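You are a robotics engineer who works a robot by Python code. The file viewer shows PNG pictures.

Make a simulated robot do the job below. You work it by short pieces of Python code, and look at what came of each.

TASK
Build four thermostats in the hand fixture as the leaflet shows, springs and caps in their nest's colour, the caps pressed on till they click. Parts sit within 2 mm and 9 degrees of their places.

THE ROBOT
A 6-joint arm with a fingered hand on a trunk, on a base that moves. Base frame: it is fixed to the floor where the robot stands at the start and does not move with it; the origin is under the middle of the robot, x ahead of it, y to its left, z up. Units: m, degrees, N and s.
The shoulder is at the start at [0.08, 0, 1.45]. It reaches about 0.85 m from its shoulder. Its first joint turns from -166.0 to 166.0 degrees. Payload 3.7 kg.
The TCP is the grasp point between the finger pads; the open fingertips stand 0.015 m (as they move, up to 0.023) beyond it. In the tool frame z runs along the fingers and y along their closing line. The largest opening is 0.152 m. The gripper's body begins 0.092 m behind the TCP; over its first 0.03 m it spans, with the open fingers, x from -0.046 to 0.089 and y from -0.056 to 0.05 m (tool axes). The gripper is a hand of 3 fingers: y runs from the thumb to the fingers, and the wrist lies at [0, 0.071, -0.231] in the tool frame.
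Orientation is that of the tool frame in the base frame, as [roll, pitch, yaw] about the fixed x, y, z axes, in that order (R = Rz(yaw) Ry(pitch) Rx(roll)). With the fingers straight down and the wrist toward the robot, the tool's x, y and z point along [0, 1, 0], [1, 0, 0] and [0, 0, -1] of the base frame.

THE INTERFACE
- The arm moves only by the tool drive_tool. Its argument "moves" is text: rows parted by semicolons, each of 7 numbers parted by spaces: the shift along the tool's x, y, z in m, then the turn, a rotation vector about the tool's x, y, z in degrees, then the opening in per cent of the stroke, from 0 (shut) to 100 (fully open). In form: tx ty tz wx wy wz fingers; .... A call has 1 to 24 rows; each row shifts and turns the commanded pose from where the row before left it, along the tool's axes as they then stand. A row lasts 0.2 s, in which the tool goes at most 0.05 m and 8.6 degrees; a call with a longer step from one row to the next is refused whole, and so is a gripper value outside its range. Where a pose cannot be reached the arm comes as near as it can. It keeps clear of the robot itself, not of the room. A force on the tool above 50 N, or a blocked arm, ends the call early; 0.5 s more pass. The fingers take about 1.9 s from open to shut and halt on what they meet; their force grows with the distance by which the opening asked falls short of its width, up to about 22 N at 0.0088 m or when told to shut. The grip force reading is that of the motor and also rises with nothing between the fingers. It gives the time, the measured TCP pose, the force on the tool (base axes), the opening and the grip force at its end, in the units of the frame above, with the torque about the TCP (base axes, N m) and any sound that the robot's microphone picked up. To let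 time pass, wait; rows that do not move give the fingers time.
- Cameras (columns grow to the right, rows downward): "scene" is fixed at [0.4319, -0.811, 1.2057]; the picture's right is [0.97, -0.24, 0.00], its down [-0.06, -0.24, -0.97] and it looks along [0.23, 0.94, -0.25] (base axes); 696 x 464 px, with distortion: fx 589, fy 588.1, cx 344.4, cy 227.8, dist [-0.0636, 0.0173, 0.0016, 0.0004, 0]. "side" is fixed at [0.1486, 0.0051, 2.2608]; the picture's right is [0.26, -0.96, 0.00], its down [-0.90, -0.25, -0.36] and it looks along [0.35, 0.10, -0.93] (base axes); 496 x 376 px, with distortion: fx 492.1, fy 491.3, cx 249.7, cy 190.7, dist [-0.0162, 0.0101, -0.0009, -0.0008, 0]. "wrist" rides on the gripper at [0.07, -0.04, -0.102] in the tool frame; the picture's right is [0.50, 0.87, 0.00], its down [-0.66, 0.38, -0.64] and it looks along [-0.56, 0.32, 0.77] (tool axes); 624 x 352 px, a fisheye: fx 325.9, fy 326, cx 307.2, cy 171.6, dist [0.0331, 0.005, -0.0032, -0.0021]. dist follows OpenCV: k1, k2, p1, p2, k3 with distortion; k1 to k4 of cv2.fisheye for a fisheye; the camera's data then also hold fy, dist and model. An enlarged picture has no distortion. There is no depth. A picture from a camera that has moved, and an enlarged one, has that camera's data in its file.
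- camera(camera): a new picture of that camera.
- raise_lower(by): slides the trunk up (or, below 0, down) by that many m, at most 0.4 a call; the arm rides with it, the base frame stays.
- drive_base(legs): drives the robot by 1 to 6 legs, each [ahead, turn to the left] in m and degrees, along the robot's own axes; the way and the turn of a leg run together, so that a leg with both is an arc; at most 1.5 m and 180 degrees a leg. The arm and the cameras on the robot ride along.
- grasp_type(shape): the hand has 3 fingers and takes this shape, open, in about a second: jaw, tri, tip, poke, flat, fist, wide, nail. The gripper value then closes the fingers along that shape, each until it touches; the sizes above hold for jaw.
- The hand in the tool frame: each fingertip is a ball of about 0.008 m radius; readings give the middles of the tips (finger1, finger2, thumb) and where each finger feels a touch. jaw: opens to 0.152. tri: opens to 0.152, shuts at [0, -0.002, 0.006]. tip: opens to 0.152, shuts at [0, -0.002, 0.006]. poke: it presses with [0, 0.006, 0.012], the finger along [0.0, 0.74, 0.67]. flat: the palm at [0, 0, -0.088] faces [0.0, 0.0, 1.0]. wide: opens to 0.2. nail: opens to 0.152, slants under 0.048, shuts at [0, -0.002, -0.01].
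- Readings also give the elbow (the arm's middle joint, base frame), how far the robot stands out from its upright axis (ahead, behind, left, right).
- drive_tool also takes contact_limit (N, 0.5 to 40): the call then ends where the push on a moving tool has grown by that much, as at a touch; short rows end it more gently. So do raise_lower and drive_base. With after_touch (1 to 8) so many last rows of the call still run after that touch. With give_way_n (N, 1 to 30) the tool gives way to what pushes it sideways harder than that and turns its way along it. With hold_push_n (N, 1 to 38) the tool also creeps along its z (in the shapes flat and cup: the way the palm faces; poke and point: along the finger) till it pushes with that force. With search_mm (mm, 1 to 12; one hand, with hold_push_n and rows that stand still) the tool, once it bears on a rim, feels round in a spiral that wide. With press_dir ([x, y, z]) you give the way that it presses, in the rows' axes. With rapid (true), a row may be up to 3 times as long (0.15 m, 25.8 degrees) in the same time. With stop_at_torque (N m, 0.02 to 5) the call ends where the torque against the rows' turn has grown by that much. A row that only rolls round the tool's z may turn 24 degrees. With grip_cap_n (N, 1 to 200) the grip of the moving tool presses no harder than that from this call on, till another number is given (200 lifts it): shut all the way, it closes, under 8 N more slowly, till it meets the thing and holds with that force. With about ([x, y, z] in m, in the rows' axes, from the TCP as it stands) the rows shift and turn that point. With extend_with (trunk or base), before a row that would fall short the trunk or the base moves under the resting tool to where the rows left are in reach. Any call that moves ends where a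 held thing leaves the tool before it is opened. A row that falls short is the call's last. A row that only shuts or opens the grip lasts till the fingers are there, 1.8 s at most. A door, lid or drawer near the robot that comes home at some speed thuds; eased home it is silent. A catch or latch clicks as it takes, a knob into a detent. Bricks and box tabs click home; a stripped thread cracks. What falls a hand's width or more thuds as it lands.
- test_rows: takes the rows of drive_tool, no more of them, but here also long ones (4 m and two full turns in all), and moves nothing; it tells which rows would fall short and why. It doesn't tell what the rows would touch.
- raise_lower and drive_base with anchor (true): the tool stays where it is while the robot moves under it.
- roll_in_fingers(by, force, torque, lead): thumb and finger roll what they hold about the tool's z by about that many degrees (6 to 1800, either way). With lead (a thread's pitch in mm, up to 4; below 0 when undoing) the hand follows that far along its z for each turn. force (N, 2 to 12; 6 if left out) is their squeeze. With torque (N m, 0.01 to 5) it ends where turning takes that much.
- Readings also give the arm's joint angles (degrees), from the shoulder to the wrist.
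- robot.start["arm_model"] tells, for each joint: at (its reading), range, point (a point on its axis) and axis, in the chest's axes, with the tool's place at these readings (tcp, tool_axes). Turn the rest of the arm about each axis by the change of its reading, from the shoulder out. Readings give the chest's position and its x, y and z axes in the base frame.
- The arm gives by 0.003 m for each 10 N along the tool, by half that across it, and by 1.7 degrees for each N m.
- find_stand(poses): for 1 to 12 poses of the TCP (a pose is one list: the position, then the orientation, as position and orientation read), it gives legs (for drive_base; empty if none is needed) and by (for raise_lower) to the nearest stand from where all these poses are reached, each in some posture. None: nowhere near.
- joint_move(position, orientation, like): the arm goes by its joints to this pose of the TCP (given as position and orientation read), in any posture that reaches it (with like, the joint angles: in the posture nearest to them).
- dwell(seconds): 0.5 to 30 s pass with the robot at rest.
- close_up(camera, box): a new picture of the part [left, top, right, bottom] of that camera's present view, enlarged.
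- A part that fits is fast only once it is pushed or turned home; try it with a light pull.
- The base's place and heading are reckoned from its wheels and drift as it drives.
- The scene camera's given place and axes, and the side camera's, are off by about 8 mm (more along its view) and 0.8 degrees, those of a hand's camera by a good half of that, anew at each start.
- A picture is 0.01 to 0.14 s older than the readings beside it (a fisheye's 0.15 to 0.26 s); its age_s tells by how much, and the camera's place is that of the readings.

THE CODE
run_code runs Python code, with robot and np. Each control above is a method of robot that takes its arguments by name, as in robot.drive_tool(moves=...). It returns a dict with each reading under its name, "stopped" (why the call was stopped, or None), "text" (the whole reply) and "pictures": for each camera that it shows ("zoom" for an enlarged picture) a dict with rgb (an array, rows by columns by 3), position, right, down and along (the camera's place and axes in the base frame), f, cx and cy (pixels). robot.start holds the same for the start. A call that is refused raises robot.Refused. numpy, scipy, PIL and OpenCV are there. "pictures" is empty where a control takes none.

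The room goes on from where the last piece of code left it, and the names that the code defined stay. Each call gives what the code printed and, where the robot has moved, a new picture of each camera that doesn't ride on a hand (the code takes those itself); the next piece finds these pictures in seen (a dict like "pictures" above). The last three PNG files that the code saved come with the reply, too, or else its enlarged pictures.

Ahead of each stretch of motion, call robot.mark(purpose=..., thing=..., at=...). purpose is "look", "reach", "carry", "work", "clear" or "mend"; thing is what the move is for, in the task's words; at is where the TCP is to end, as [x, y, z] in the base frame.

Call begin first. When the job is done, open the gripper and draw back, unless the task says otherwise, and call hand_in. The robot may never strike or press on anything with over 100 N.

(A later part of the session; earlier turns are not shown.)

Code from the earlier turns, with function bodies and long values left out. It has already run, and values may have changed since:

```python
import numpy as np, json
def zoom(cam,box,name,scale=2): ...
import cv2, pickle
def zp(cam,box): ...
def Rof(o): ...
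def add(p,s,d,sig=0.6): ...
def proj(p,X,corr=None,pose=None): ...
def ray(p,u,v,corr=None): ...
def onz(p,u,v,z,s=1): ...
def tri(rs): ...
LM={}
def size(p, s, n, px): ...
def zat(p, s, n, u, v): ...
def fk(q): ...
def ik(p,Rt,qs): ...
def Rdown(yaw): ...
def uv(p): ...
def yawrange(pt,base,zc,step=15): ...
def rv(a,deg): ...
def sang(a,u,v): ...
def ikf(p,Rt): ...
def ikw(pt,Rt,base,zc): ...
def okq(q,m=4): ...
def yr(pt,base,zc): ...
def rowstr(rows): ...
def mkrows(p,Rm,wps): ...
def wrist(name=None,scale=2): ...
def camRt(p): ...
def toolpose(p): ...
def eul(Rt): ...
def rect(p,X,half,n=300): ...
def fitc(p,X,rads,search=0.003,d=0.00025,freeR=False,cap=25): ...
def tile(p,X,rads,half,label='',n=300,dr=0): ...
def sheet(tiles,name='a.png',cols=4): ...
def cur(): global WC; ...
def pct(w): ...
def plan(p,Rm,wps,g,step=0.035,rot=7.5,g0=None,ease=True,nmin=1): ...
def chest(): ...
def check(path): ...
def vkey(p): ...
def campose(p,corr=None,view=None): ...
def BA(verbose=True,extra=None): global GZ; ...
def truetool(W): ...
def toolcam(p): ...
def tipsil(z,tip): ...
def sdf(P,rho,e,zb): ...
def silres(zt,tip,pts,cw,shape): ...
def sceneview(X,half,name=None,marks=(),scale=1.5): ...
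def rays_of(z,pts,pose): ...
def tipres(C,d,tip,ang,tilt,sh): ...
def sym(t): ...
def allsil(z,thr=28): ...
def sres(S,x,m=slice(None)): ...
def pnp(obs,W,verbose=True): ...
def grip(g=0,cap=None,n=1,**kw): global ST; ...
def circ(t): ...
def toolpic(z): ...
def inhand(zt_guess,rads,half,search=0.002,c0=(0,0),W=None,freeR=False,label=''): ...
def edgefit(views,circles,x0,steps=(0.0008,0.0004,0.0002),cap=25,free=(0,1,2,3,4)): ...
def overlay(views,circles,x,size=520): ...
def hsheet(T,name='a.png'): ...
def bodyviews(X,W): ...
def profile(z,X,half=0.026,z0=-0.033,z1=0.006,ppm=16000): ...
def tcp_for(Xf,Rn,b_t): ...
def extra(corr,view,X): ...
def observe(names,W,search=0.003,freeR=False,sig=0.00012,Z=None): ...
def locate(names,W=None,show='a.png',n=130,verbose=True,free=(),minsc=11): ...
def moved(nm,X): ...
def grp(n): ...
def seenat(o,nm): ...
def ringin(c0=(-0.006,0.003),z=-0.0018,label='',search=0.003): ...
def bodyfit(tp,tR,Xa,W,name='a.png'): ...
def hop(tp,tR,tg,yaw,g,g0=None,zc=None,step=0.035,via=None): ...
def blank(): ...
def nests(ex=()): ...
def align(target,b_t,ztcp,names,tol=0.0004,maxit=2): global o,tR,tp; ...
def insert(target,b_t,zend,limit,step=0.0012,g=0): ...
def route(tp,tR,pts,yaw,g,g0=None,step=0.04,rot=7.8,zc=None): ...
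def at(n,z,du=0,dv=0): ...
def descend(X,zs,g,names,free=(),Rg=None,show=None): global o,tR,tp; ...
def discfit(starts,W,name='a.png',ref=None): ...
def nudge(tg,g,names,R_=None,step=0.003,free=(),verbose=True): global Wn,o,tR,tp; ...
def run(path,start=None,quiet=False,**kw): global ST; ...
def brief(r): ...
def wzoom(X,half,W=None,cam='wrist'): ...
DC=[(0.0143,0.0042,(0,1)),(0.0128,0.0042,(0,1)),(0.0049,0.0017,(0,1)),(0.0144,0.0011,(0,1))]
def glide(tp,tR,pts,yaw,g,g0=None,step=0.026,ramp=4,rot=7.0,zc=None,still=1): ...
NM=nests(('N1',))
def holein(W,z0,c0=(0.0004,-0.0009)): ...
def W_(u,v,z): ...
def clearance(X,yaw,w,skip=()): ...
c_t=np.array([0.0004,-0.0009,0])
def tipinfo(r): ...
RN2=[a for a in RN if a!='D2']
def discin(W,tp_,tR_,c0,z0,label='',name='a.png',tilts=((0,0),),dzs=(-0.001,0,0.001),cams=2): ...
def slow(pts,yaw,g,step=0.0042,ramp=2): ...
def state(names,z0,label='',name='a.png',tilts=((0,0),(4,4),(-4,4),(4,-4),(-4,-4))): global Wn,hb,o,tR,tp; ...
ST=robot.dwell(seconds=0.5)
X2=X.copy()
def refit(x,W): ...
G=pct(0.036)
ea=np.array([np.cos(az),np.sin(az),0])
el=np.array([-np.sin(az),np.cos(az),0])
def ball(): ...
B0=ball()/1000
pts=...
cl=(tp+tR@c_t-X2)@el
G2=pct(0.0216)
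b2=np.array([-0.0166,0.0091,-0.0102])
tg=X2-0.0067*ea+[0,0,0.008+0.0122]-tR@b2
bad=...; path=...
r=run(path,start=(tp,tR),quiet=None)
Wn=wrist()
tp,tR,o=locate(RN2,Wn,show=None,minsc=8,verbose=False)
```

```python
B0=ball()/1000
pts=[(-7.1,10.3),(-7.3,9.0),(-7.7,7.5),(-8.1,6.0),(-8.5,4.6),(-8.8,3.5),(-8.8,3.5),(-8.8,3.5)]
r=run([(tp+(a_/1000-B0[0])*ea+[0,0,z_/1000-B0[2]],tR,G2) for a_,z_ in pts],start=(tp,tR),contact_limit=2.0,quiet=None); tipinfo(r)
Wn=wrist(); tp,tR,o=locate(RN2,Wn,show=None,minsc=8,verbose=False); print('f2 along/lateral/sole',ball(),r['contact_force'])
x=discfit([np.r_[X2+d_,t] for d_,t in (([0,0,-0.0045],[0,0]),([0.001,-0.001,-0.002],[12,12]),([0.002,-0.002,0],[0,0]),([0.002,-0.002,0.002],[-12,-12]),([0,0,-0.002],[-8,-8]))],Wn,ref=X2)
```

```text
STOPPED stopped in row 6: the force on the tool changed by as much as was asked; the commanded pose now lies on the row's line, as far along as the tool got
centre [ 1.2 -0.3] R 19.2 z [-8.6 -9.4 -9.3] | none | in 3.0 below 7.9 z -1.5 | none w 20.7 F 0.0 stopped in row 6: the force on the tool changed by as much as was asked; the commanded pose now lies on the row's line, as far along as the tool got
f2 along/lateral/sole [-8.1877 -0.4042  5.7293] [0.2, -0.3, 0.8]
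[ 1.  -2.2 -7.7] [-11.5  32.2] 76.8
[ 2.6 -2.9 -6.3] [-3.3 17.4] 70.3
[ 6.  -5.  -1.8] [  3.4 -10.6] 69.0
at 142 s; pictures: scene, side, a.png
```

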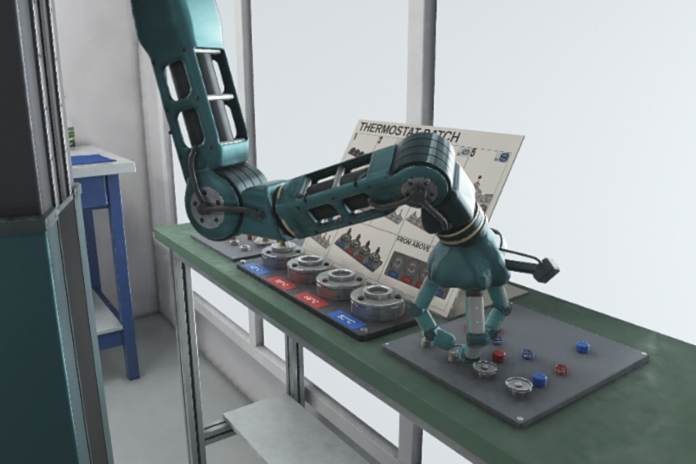

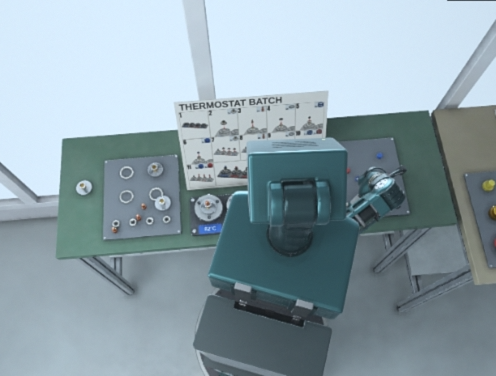

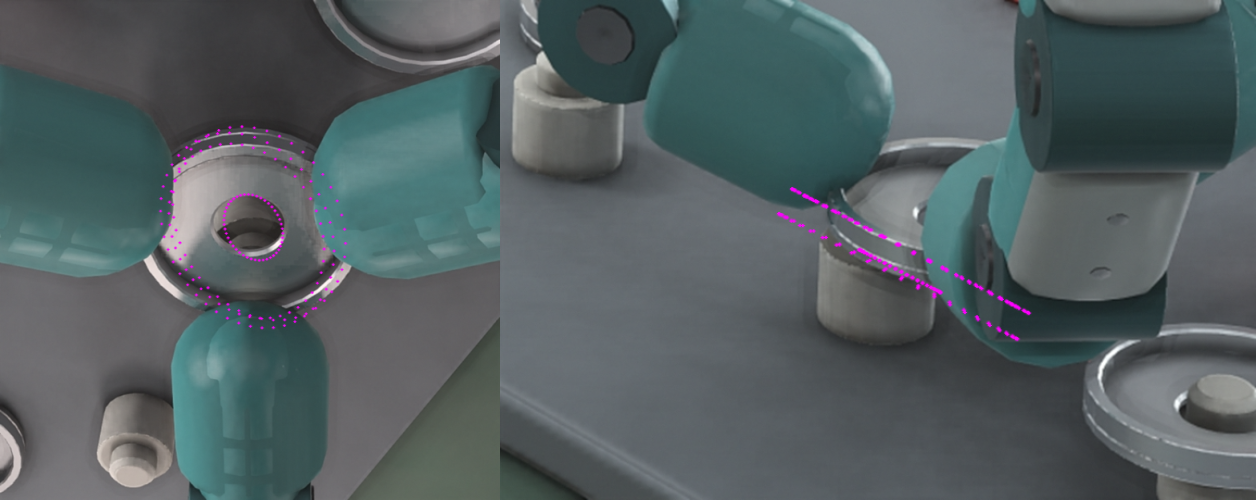

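```python
X0=X2+0.009*ea+[0,0,0.0]
zw=wzoom(X0,0.028,Wn); zc_=wzoom(X0,0.028,cam='scene'); vw=[(zw,campose(zw)),(zc_,campose(zc_))]
ax_=np.array([-ea[1],ea[0]])
res=[edgefit(vw,DC,np.r_[X2+a_*ea+[0,0,z_],ax_*np.radians(t)],steps=(0.0012,0.0008,0.0004,0.0002)) for a_ in (0.007,0.009,0.011) for z_,t in ((0.0,0),(-0.002,10),(-0.001,5))]
res.sort(key=lambda a:-a[1])
for x_,s_ in res[:4]: print('along %.1f lateral %.1f z %.1f'%((x_[:3]-X2)@ea*1000,(x_[:3]-X2)@el*1000,(x_[2]-X2[2])*1000),np.degrees(x_[3:]).round(1),round(float(s_),1))
x=res[0][0]; hsheet(overlay(vw,DC,x,560))
for b in ST['fingertips']:
    B=tp+tR@np.array(b)-X2; print(np.round([B@ea*1000,B@el*1000,B[2]*1000],1), np.linalg.norm((B+X2-x[:3])[:2])*1000)
```

```text
along 7.7 lateral 1.1 z -2.1 [ 5.5 -8.7] 72.7
along 7.7 lateral 1.1 z -2.1 [ 5.5 -8.7] 72.7
along 7.7 lateral 1.1 z -2.1 [ 5.4 -8.7] 72.7
along 7.7 lateral 1.2 z -2.1 [ 5.4 -8.8] 72.6
[ 21.8 -16.7  12.2] 22.697596525425332
[-7.2 -1.5 12.9] 15.124365403271684
[19.6 17.4 12.8] 20.115075667242845
at 142 s; pictures: a.png
```

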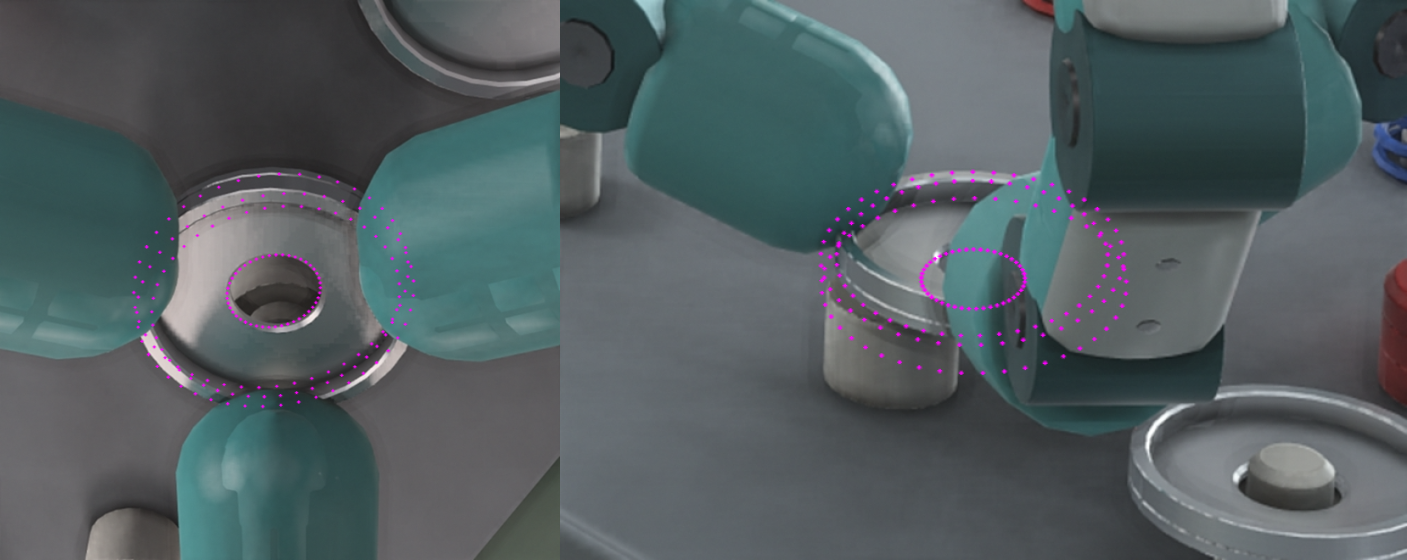

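```python
def lvl(a0,W,z0=0.0):
    X0=X2+a0*ea; zw=wzoom(X0,0.028,W); zc_=wzoom(X0,0.028,cam='scene'); vw=[(zw,campose(zw)),(zc_,campose(zc_))]
    M=[(0.0143,0.0042,(0,1)),(0.0128,0.0042,(0,1)),(0.0049,0.0017,(0,1))]
    res=[edgefit(vw,M,np.r_[X2+(a0+da)*ea+l_*el+[0,0,z0+z_],ax_*np.radians(t)],steps=(0.0005,0.0003,0.0002)) for da in (-0.0015,0,0.0015) for l_ in (0,0.0015) for z_,t in ((0.0,0),(0.001,-6),(-0.001,6))]
    res.sort(key=lambda a:-a[1])
    for x_,s_ in res[:3]: print('along %.1f lateral %.1f z %.1f'%((x_[:3]-X2)@ea*1000,(x_[:3]-X2)@el*1000,(x_[2]-X2[2])*1000),np.degrees(x_[3:]).round(1),round(float(s_),1))
    hsheet(overlay(vw,M,res[0][0],560)); return res[0][0]
x=lvl(0.0095,Wn)
r=run([(tp+a_*ea+[0,0,-0.0002],tR,G2) for a_ in (-0.0008,-0.0016,-0.0022,-0.0022,-0.0022)],start=(tp,tR),quiet=None); tipinfo(r)
Wn=wrist(); tp,tR,o=locate(RN2,Wn,show=None,minsc=8,verbose=False); print('f2 along/lateral/sole',ball(),r['contact_force'])
x=lvl(0.0085,Wn)
```

```text
along 8.8 lateral 0.8 z -0.3 [1.  0.9] 66.2
along 8.8 lateral 0.8 z -0.3 [1.  0.8] 66.2
along 8.8 lateral 0.8 z -0.3 [1.  0.9] 66.2
centre [ 1.2 -0.3] R 19.2 z [-8.6 -9.4 -9.3] | none | in 4.5 below 6.6 z -2.8 | none w 20.8 F 0.0 None
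f2 along/lateral/sole [-10.011   -0.4404   5.7179] [0.4, 0.2, 0.7]
along 7.9 lateral 0.7 z -0.3 [0.5 0.6] 65.9
along 7.8 lateral 0.6 z -0.4 [0.7 1.1] 65.9
along 7.8 lateral 0.6 z -0.4 [0.6 1. ] 65.9
at 143 s; pictures: scene, side, a.png
```

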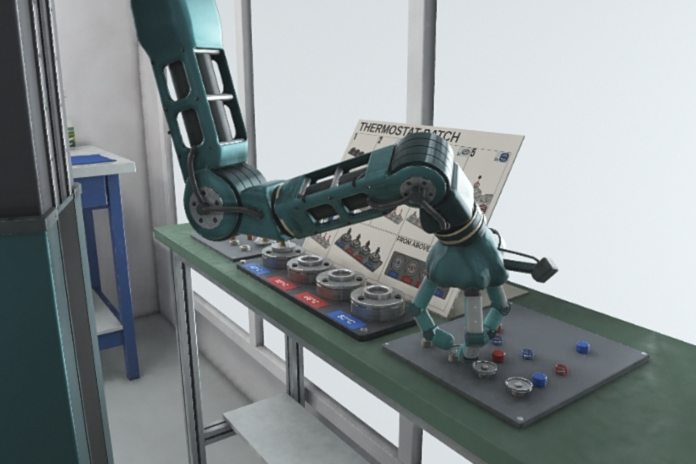

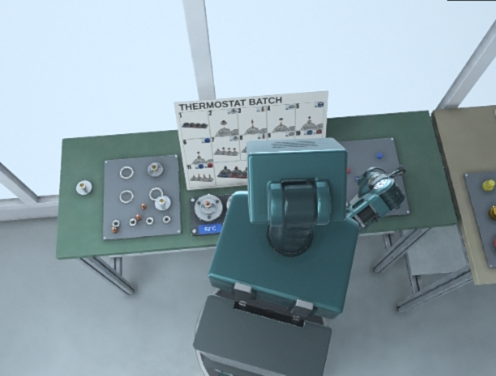

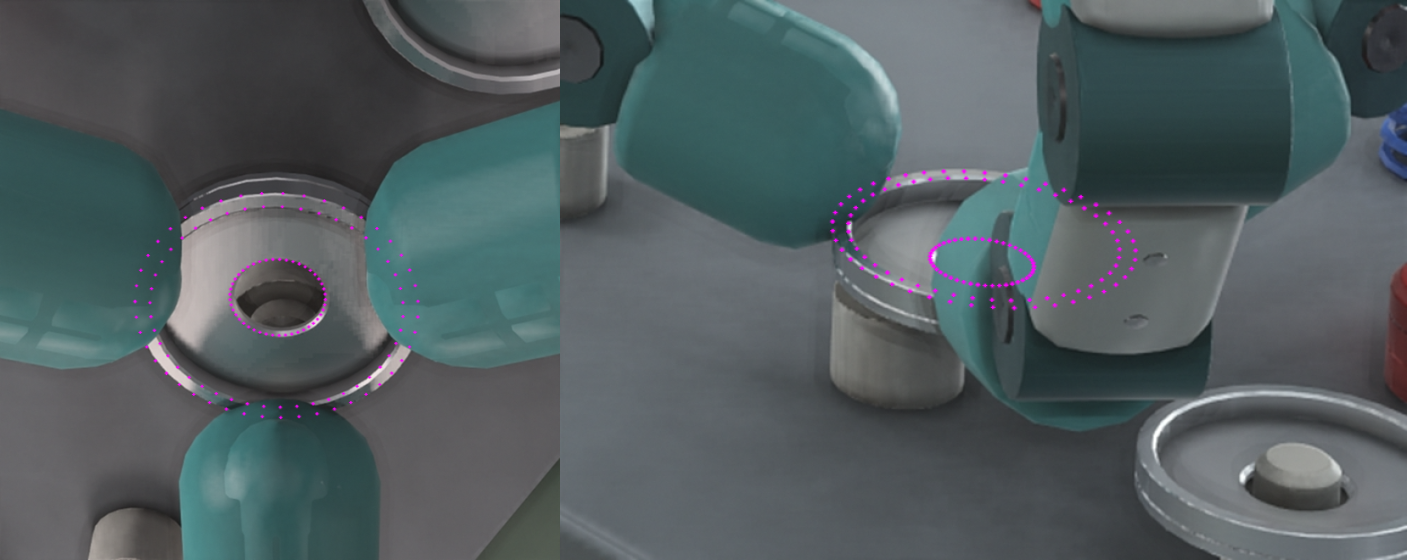

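```python
G3=pct(0.0250)
r=run([(tp+0.0004*ea+0.0003*el,tR,G3),(tp+0.0006*ea+0.0005*el,tR,G3),(tp+0.0006*ea+0.0005*el+[0,0,-0.0005],tR,G3),(tp+0.0004*ea+0.0005*el+[0,0,-0.001],tR,G3)]+[(tp+0.0004*ea+0.0005*el+[0,0,-0.001],tR,G3)]*2,start=(tp,tR),quiet=None); tipinfo(r)
Wn=wrist(); tp,tR,o=locate(RN2,Wn,show=None,minsc=8,verbose=False); print(r['contact_force'])
def balls():
    for b in ST['fingertips']:
        B=tp+tR@np.array(b)-X2; print('  ball',np.round([B@ea*1000,B@el*1000,B[2]*1000],1), 'to disc centre %.1f'%(np.linalg.norm((B+X2-x[:3])[:2])*1000))
x=lvl(0.0075,Wn,0.0008); balls()
```

```text
centre [ 0.2 -0.5] R 21.1 z [-8.8 -9.8 -9.1] | none | in 5.8 below 7.6 z -2.2 | none w 24.2 F 0.1 None
[-0.3, 1.0, 3.3]
along 7.9 lateral 0.9 z 1.0 [-4.8 -3.5] 83.6
along 7.8 lateral 0.9 z 1.0 [-4.8 -3.3] 83.6
along 7.8 lateral 0.9 z 1.0 [-4.8 -3.3] 83.6
  ball [ 20.8 -16.2  11.2] to disc centre 21.5
  ball [-11.5  -0.2  12.2] to disc centre 19.4
  ball [18.  20.8 11.5] to disc centre 22.3
at 145 s; pictures: scene, side, a.png
```

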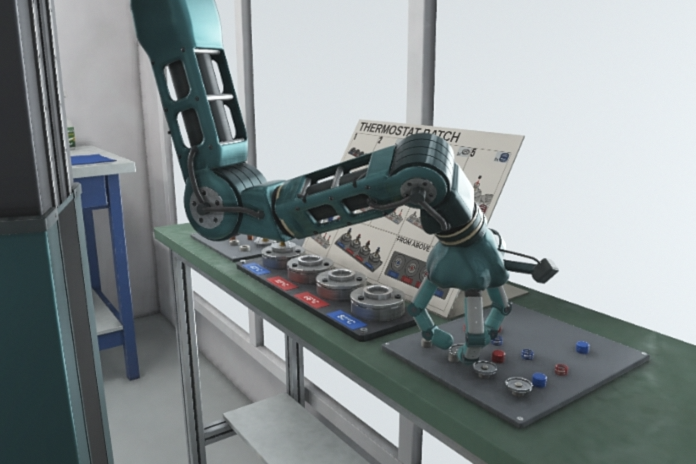

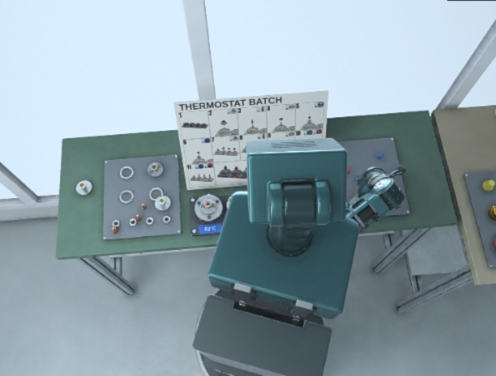

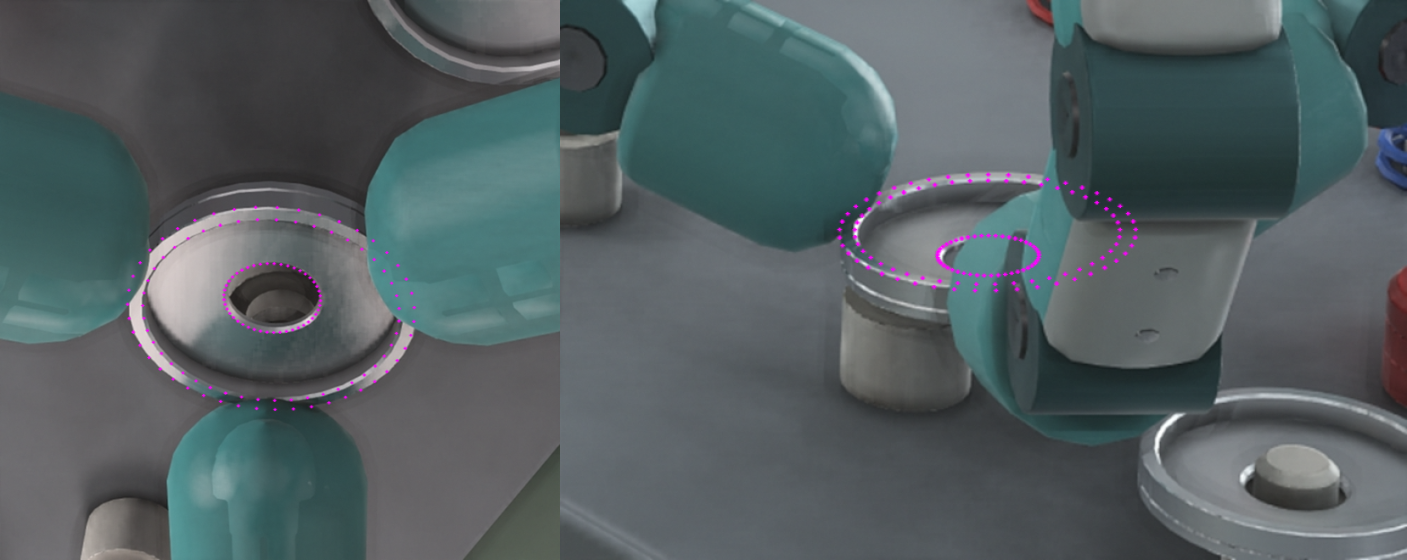

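```python
r=run([(tp-0.0006*el+[0,0,0.0002],tR,G2)]*4,start=(tp,tR),grip_cap_n=3,quiet=None); tipinfo(r)
Wn=wrist(); tp,tR,o=locate(RN2,Wn,show=None,minsc=8,verbose=False); print(r['contact_force'])
x=lvl(0.0075,Wn,0.0008); balls()
```

```text
centre [-0.3  0.3] R 18.5 z [-10.1 -10.3 -10.3] | none | in 1.0 below 7.7 z -2.6 | none w 20.9 F 0.0 None
[0.1, 0.7, 0.5]
along 6.6 lateral 0.5 z 1.0 [-4.5 -2.8] 74.7
along 6.6 lateral 0.5 z 1.0 [-4.6 -2.9] 74.7
along 6.6 lateral 0.5 z 1.0 [-4.6 -2.9] 74.7
  ball [ 20.4 -15.1  12.6] to disc centre 20.8
  ball [-9.  -1.5 12.8] to disc centre 15.8
  ball [18.1 16.  12.8] to disc centre 19.4
at 146 s; pictures: scene, side, a.png
```

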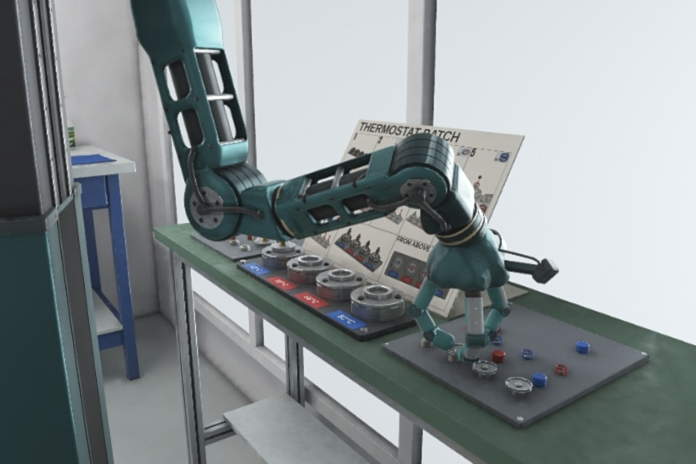

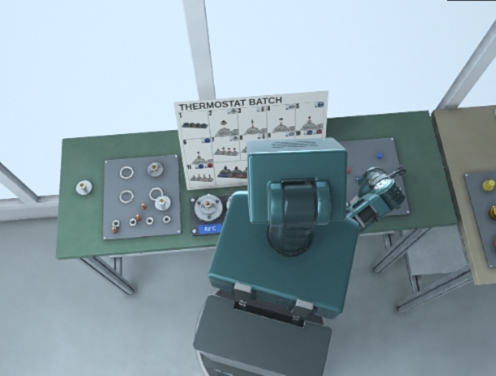

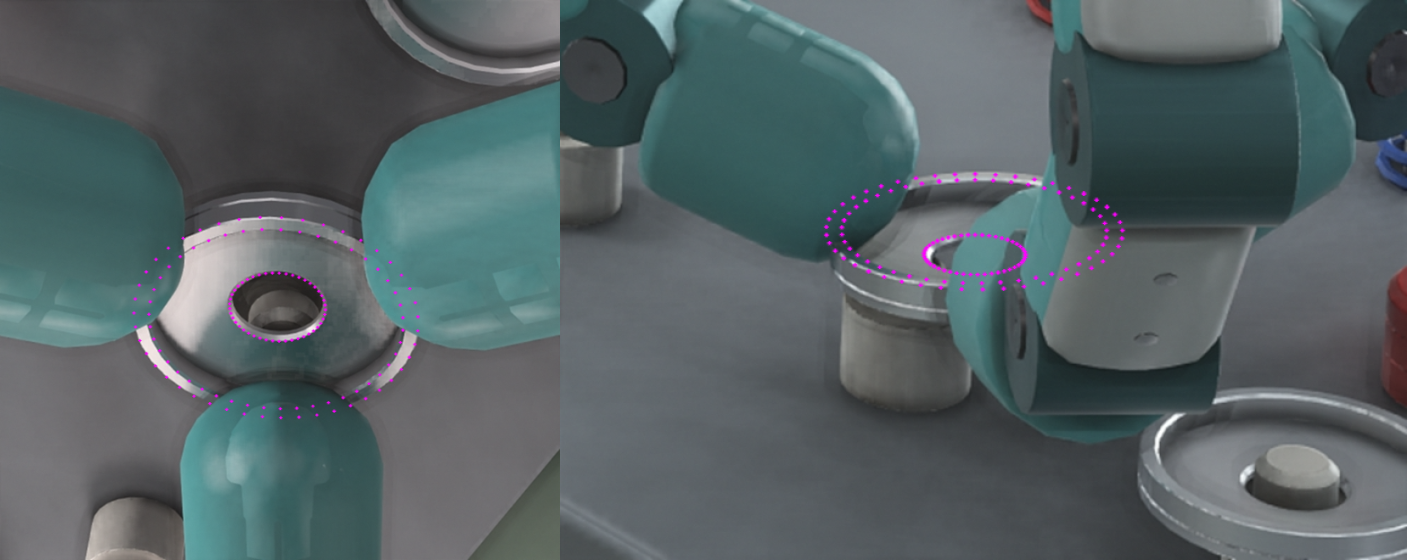

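```python
pts=[(-1,-0.3),(-2.2,-0.7),(-3.4,-1.1),(-4.6,-1.6),(-5.7,-2.1),(-6.6,-2.6),(-7.2,-3.0),(-7.2,-3.0),(-7.2,-3.0)]
r=run([(tp+a_/1000*ea-0.0005*el*min(1,i/4)+[0,0,z_/1000],tR,G2) for i,(a_,z_) in enumerate(pts)],start=(tp,tR),contact_limit=3.5,quiet=None); tipinfo(r)
Wn=wrist(); tp,tR,o=locate(RN2,Wn,show=None,minsc=8,verbose=False); print(r['contact_force'])
x=discfit([np.r_[X2+d_,t] for d_,t in (([0,0,-0.0045],[0,0]),([0.001,-0.001,-0.002],[12,12]),([0.001,-0.001,0],[0,0]),([0.002,-0.002,0.001],[-6,-6]),([0,0,-0.002],[-8,-8]))],Wn,ref=X2); balls()
```

```text
centre [-1.1 -0.1] R 19.4 z [-10.1  -8.9  -9.7] w 21.5 F 0.1 None
[-0.3, 0.0, -0.2]
[-0.   0.2 -3.6] [-1.9 -1.3] 81.5
[ 0.   0.1 -3.6] [-2.  -1.6] 80.4
[ 0.2  0.7 -2.3] [-19.2 -11.8] 71.2
  ball [ 12.6 -15.6   9.7] to disc centre 20.3
  ball [-18.3  -1.9   8.4] to disc centre 18.3
  ball [10.8 16.7  9.2] to disc centre 19.9
at 148 s; pictures: scene, side, a.png
```

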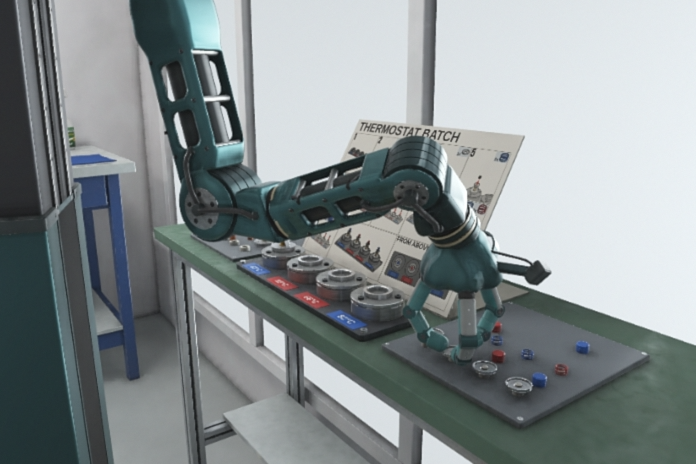

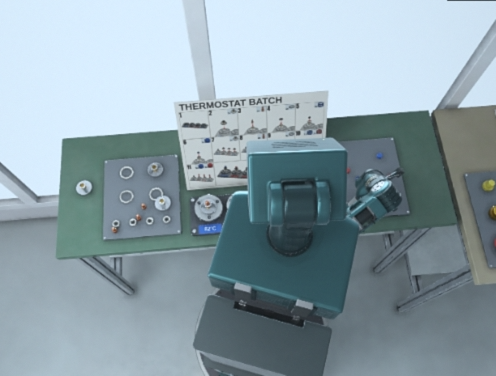

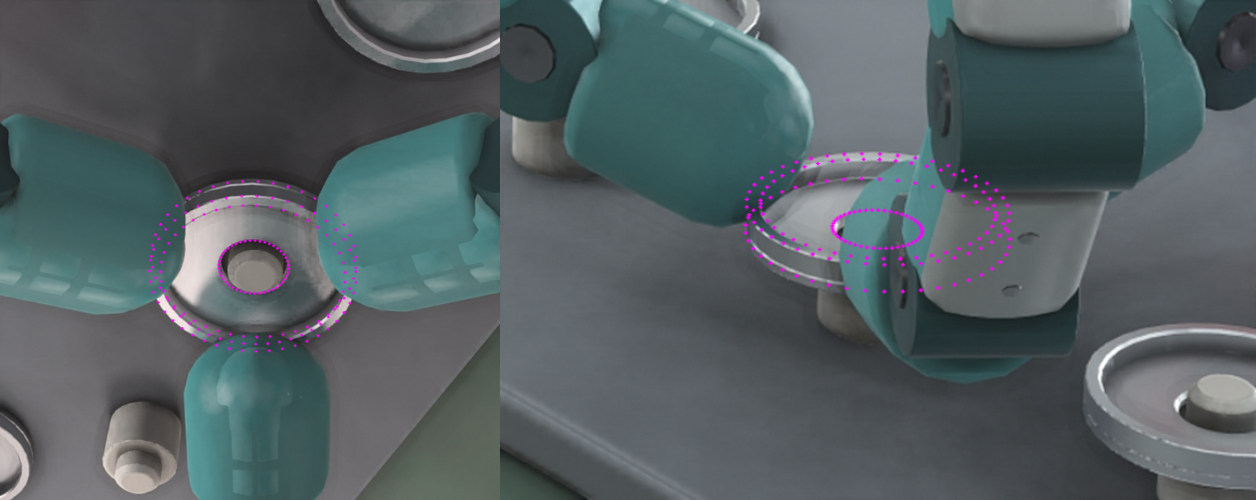

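```python
G=pct(0.034); ZA_=-0.0046; X=np.r_[x[:2],X2[2]+0.0001]
tg=np.r_[(X-tR@c_t)[:2],X[2]+ZA_]
robot.mark(purpose='reach',thing='valve disc (first, from the second peg)',at=list(tg))
up=np.r_[tp[:2],tp[2]+0.0008]
r=run([(up,tR,G),(np.r_[(0.5*(tp+tg))[:2],up[2]],tR,G),(np.r_[tg[:2],up[2]-0.001],tR,G),(tg+[0,0,0.0018],tR,G),(tg,tR,G),(tg,tR,G)],start=(tp,tR),quiet=None); tipinfo(r)
Wn=wrist(); tp,tR,o=locate(RN2,Wn,show=None,minsc=8,verbose=False)
x=discfit([np.r_[X2+[0,0,-0.004],0,0]],Wn,ref=X2); print('tool-target',(tp-tg)*1000,'disc in tool',tR.T@(x[:3]-tp)*1000)
```

```text
centre [0.3 0.4] R 25.3 z [ -9.5  -9.7 -10.4] w 31.8 F 0.0 None
[ 0.8 -1.  -2.3] [-1.3  0.8] 109.9
tool-target [-0.2914  0.2161  0.1259] disc in tool [ 2.0552 -1.6548 -2.0286]
at 150 s; pictures: scene, side, a.png
```

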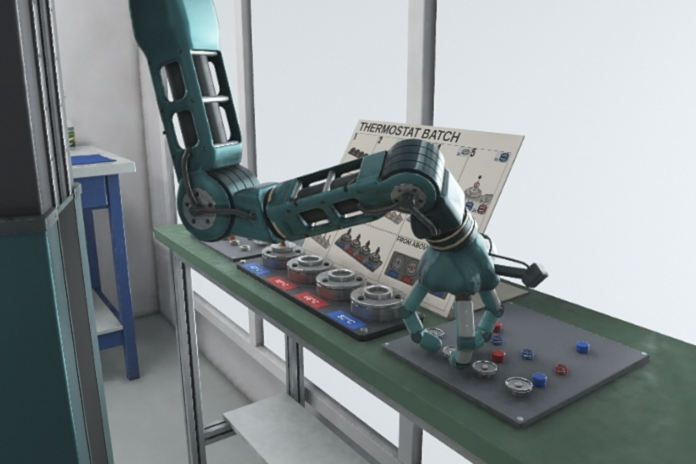

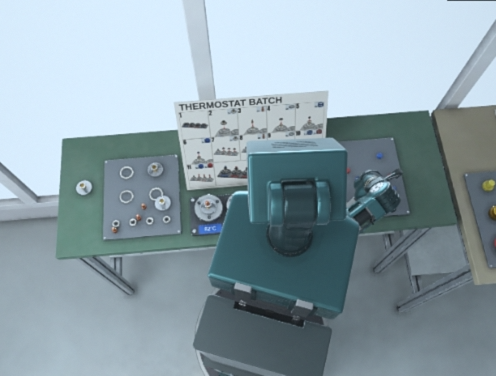

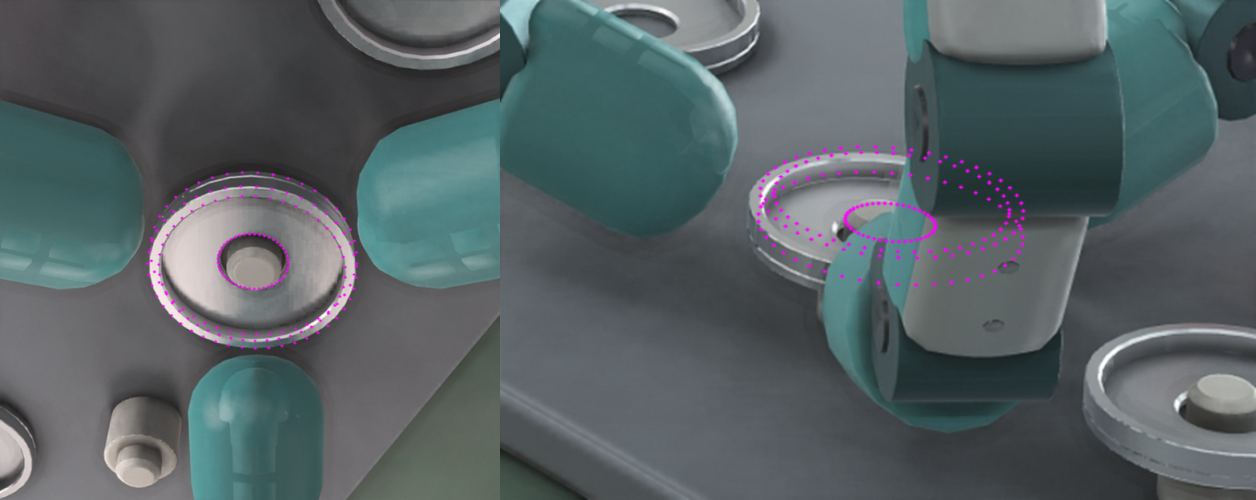

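```python
def hole(W,z0=-0.0018,c0=(0.0004,-0.001)):
    tp_,tR_=truetool(W); z=wzoom(tp_+tR_@np.r_[c0,z0],0.02,W); zt=toolcam(z)
    Xf,sc,dr=fitc(zt,np.r_[c0,z0],[(0.0049,0,0)],search=0.002)
    Xr,sr,dr=fitc(zt,np.r_[Xf[:2],z0-0.0025],[(0.0128,0,0),(0.0143,0,0)],search=0.001)
    print('hole',(Xf*1000).round(2),round(float(sc)),'rim',(Xr*1000).round(2),round(float(sr))); return Xf,cv2.resize(z['rgb'],(420,420))
robot.mark(purpose='work',thing='valve disc (first): grip by the nails',at=list(tp))
r=grip(0,2,n=3); tipinfo(r); h0,i0=hole(wrist())
robot.mark(purpose='carry',thing='valve disc (first)',at=list(LM['T1']+[0,0,0.006]))
r=run([(tp+[0,0,dz],tR,0) for dz in (0.001,0.002,0.0022,0.0022,0.0022)],start=(tp,tR),quiet=None); tipinfo(r); h1,i1=hole(wrist())
ST=robot.dwell(seconds=1.5); tipinfo(ST); Wn=wrist(); h2,i2=hole(Wn); hsheet([i0,i1,i2],'b.png')
tp,tR,o=locate(RN2,Wn,show=None,minsc=8,verbose=False); print((tp-X)*1000)
x=discin(Wn,tp,tR,c_t[:2],0.0,'held',dzs=(-0.0005,0.0005))
```

```text
t: 151.0 | contact_force: [-0.3, -0.1, 2.0] | mean force: [-0.41, -0.09, 1.1] | grip_width: 0.0243 | grip_force: 2.1 | fingertips: [[0.017, 0.0097, -0.0095], [-0.0164, 0.0101, -0.0103], [-0.0004, -0.0211, -0.0094]] | touch: [[0.0123, 0.0061, -0.0039], [-0.0119, 0.0072, -0.0052], [0.0005, -0.015, -0.0042]]
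centre [ 0.2 -1.1] R 20.0 z [ -9.5 -10.3  -9.4] | in 5.9 below 5.6 z -3.9 | in 5.4 below 5.1 z -5.2 | in 6.2 below 5.2 z -4.2 w 24.3 F 2.1 None
hole [ 1.1  -1.56 -1.8 ] 22 rim [ 1.07 -1.85 -4.3 ] 30
centre [ 0.2 -1.1] R 20.0 z [ -9.5 -10.3  -9.4] | in 4.7 below 6.1 z -3.4 | in 5.8 below 7.0 z -3.3 | in 6.4 below 7.0 z -2.4 w 23.7 F 1.3 None
hole [ 1.34 -2.22 -1.8 ] 22 rim [ 1.3  -2.11 -4.3 ] 29
centre [ 0.2 -1.1] R 20.0 z [ -9.5 -10.3  -9.4] | in 5.5 below 6.6 z -2.9 | in 5.4 below 7.1 z -3.2 | in 6.7 below 6.2 z -3.2 w 23.6 F 1.8 None
hole [ 1.37 -2.14 -1.8 ] 22 rim [ 1.45 -2.   -4.3 ] 29
[-1.3385  0.3359 -2.6881]
held bottom centre in tool [ 0.1 -1.5  1.7] tilt [-0.1  2. ] 76.8
held bottom centre in tool [ 0.1 -1.5  1.7] tilt [-0.2  1.8] 76.4
at 154 s; pictures: scene, side, b.png, a.png
```

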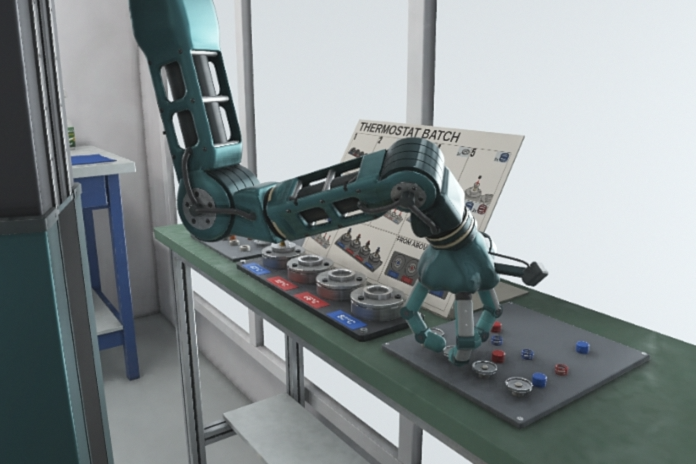

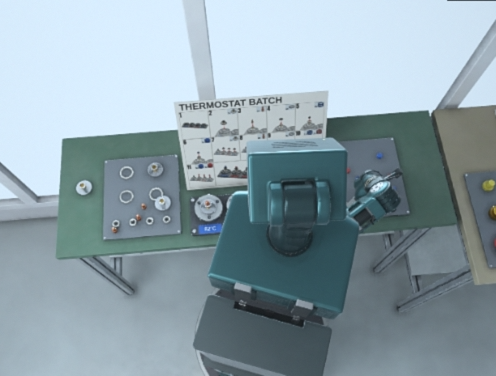

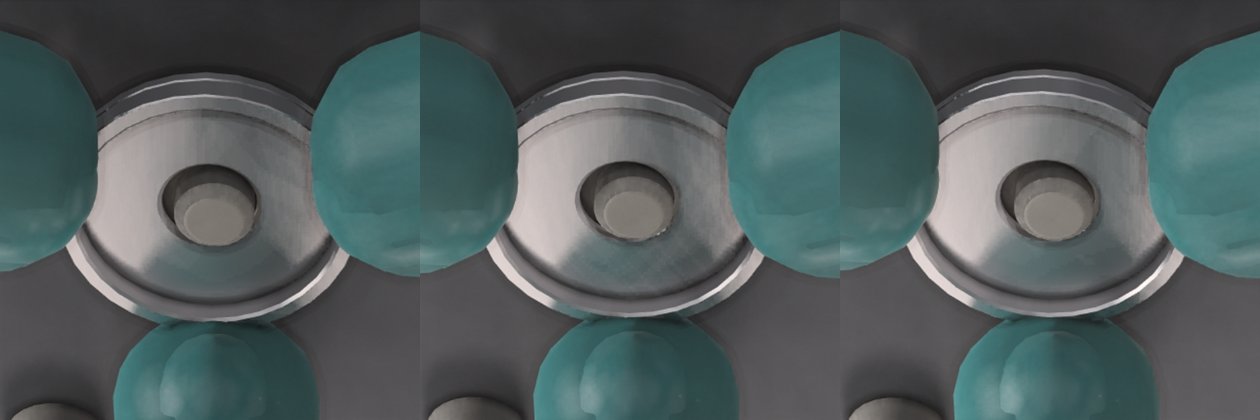

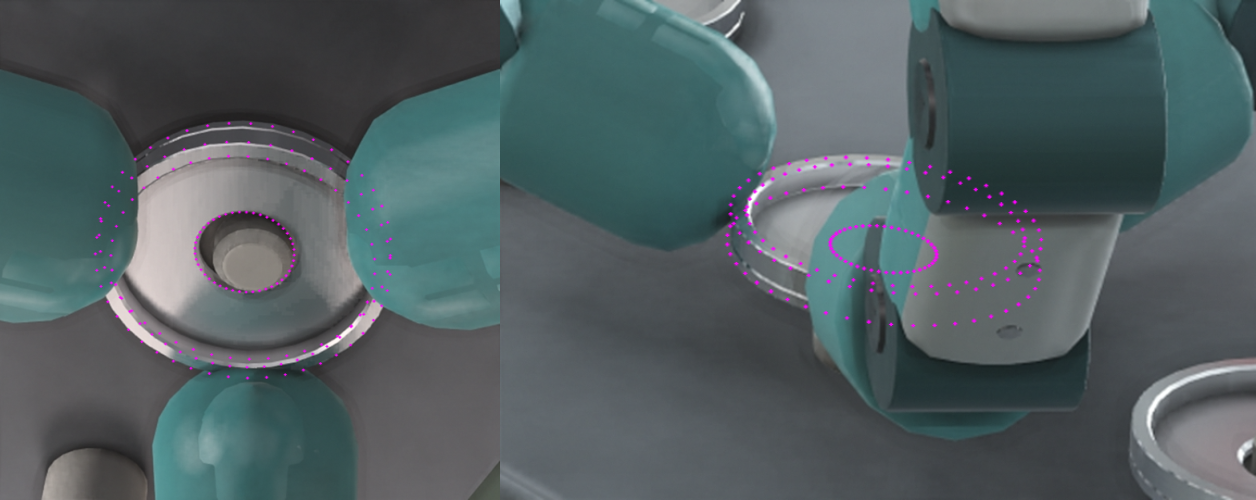

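```python
r=run([(tp+[0,0,dz],tR,0) for dz in (0.001,0.002,0.0026,0.0026,0.0026)],start=(tp,tR),quiet=None); tipinfo(r); h3,i3=hole(wrist())
ST=robot.dwell(seconds=1.5); tipinfo(ST); Wn=wrist(); h4,i4=hole(Wn); hsheet([i2,i3,i4],'b.png')
tp,tR,o=locate(RN2,Wn,show=None,minsc=8,verbose=False); print((tp-X)*1000)
x=discin(Wn,tp,tR,c_t[:2],0.0008,'held',dzs=(-0.0005,0.0005))
```

```text
centre [ 0.2 -1.1] R 20.0 z [ -9.5 -10.3  -9.4] | in 5.9 below 5.5 z -4.0 | in 4.8 below 7.4 z -2.9 | in 6.0 below 6.2 z -3.2 w 23.6 F 1.8 None
hole [ 1.34 -2.11 -1.8 ] 22 rim [ 1.49 -1.98 -4.3 ] 28
centre [ 0.2 -1.1] R 20.0 z [ -9.5 -10.3  -9.4] | in 5.1 below 6.2 z -3.3 | in 5.2 below 6.8 z -3.5 | in 5.9 below 6.6 z -2.8 w 23.6 F 2.0 None
hole [ 1.38 -2.04 -1.8 ] 22 rim [ 1.48 -2.   -4.3 ] 28
[-0.9884  0.1093 -0.6688]
held bottom centre in tool [ 0.2 -1.4  1.5] tilt [-0.   1.7] 76.0
held bottom centre in tool [ 0.1 -1.4  1.6] tilt [0.3 2.4] 75.1
at 156 s; pictures: scene, side, b.png, a.png
```

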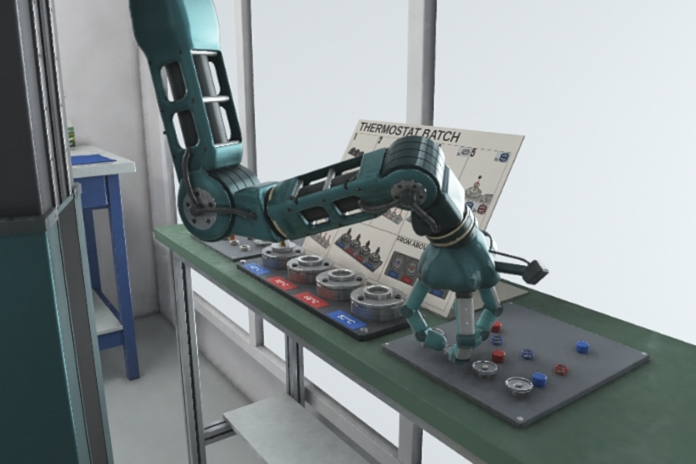

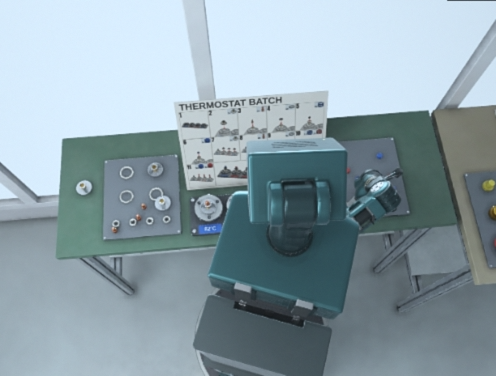

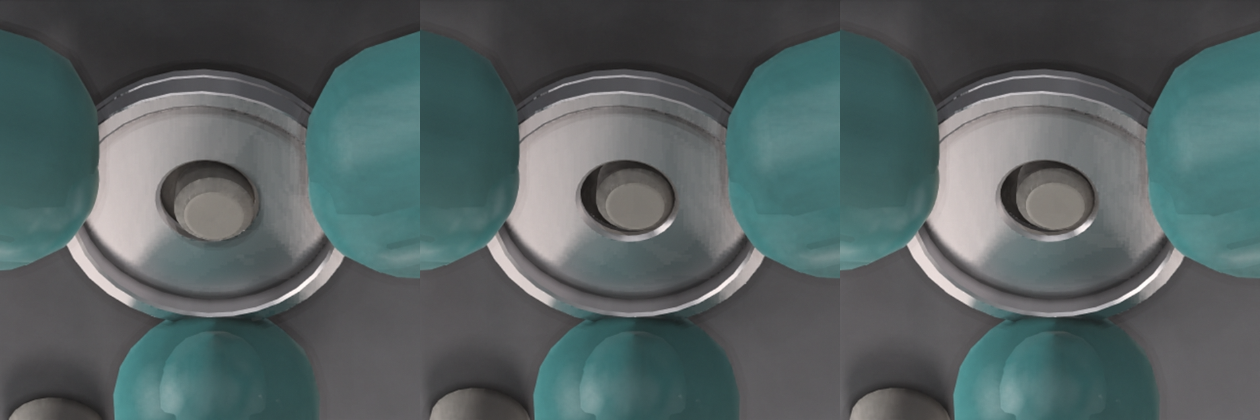

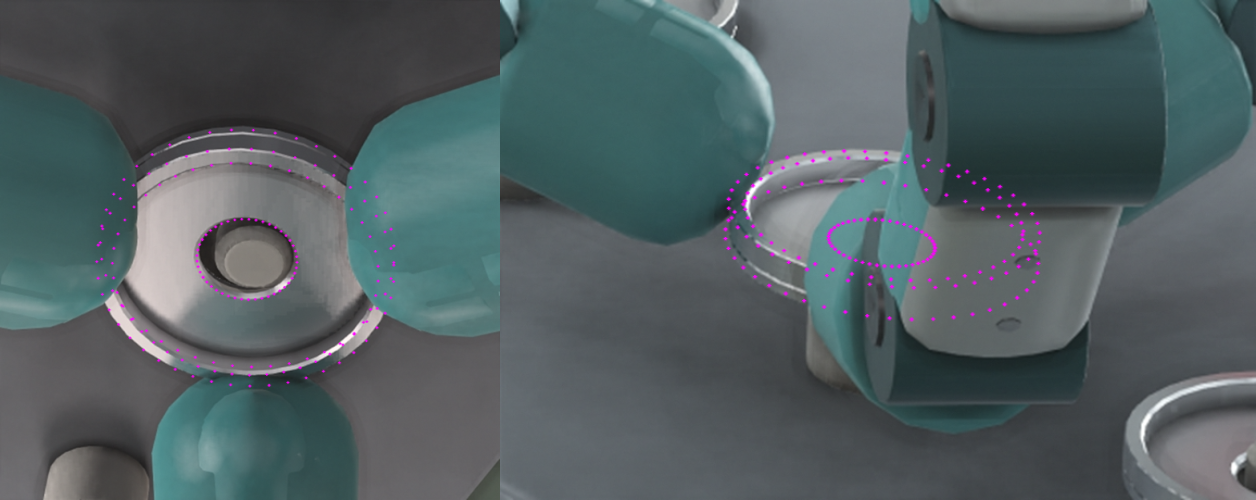

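```python
u0,v0=uv(tp)[:2]
path=slow([tp+[0,0,0.010],W_(0.645,-0.424,0.884),W_(0.660,-0.415,0.900)],-68,0); print(len(path))
r=run(path,start=(tp,tR),quiet=None); tipinfo(r); Wn=wrist(); h5,i5=hole(Wn); hsheet([i4,i5],'b.png')
tp,tR,o=locate(RN2,Wn,show=None,minsc=8,verbose=False); print(tp,eul(tR))
```

```text
18
centre [ 0.2 -1.1] R 20.0 z [ -9.5 -10.3  -9.4] | in 5.5 below 6.3 z -3.2 | in 6.0 below 6.9 z -3.4 | in 6.4 below 6.1 z -3.3 w 23.6 F 1.7 None
hole [ 1.47 -2.08 -1.8 ] 23 rim [ 1.48 -2.19 -4.3 ] 28
[ 0.7633 -0.1579  0.9001] [179.7426  -0.0111 -68.2083]
at 160 s; pictures: scene, side, b.png
```

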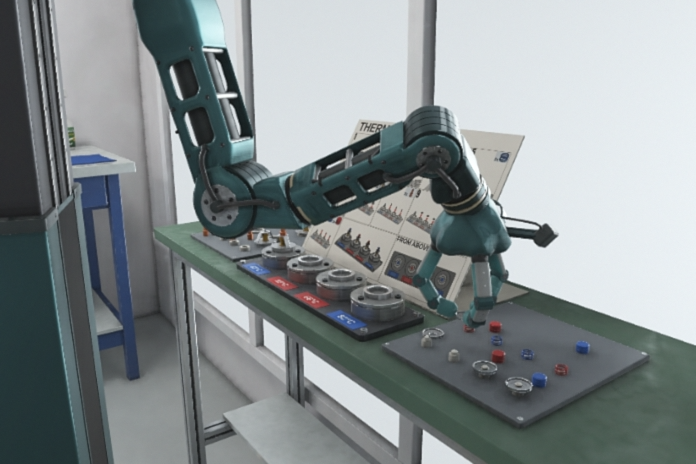

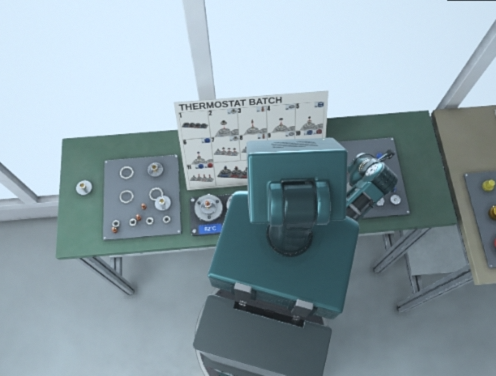

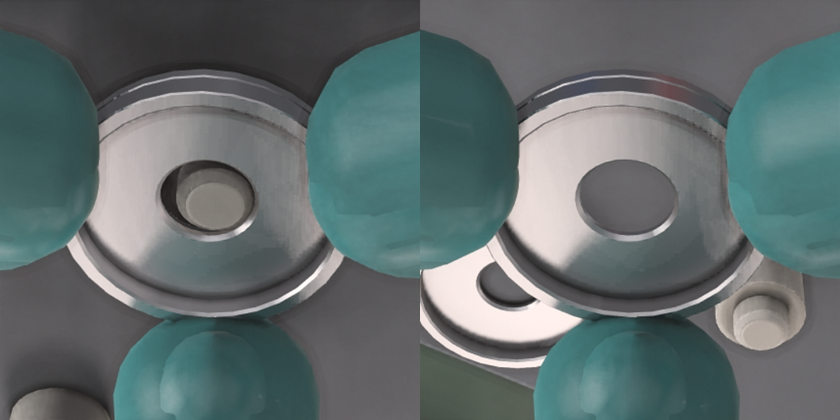

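```python
path=slow([W_(0.668,-0.325,0.905)],-52,0,step=0.0085,ramp=3); print(len(path))
r=run(path,start=(tp,tR),quiet=None); tipinfo(r); Wn=wrist(); h6,i6=hole(Wn); hsheet([i5,i6],'b.png')
tp,tR,o=locate(RN2,Wn,show=None,minsc=8,verbose=False); print(tp,eul(tR),chest())
print([uv(LM[k]).round(3) for k in ('N1','N2','N3','N4')], NM, nests(('N1',)))
```

```text
16
centre [ 0.2 -1.1] R 20.0 z [ -9.5 -10.3  -9.4] | in 5.7 below 6.7 z -2.8 | in 5.3 below 7.6 z -2.7 | in 6.1 below 7.9 z -1.5 w 23.6 F 2.2 None
hole [ 1.37 -2.05 -1.8 ] 24 rim [ 1.51 -2.3  -4.3 ] 28
[ 0.739  -0.0723  0.9047] [-179.7016   -0.1794  -52.0005] ([0.3386, -0.0002, 0.0], 1.3812)
[array([0.642, 0.027, 0.894]), array([ 0.642, -0.068,  0.894]), array([ 0.642, -0.162,  0.894]), array([ 0.642, -0.257,  0.894])] ['N2', 'N3', 'N4', 'n1a', 'n1b', 'n1c', 'n2a', 'n2b', 'n2c', 'n3a', 'n3b', 'n3c', 'n4a', 'n4b', 'n4c', 'FLf', 'FLn', 'FRf', 'FRn', 'mLnr', 'H3', 'H4', 'mRnl'] ['N2', 'N3', 'N4', 'n1a', 'n1b', 'n1c', 'n2a', 'n2b', 'n2c', 'n3a', 'n3b', 'n3c', 'n4a', 'n4b', 'n4c', 'FLf', 'FLn', 'FRf', 'FRn', 'mLnr', 'H3', 'H4', 'mRnl']
at 164 s; pictures: scene, side, b.png
```

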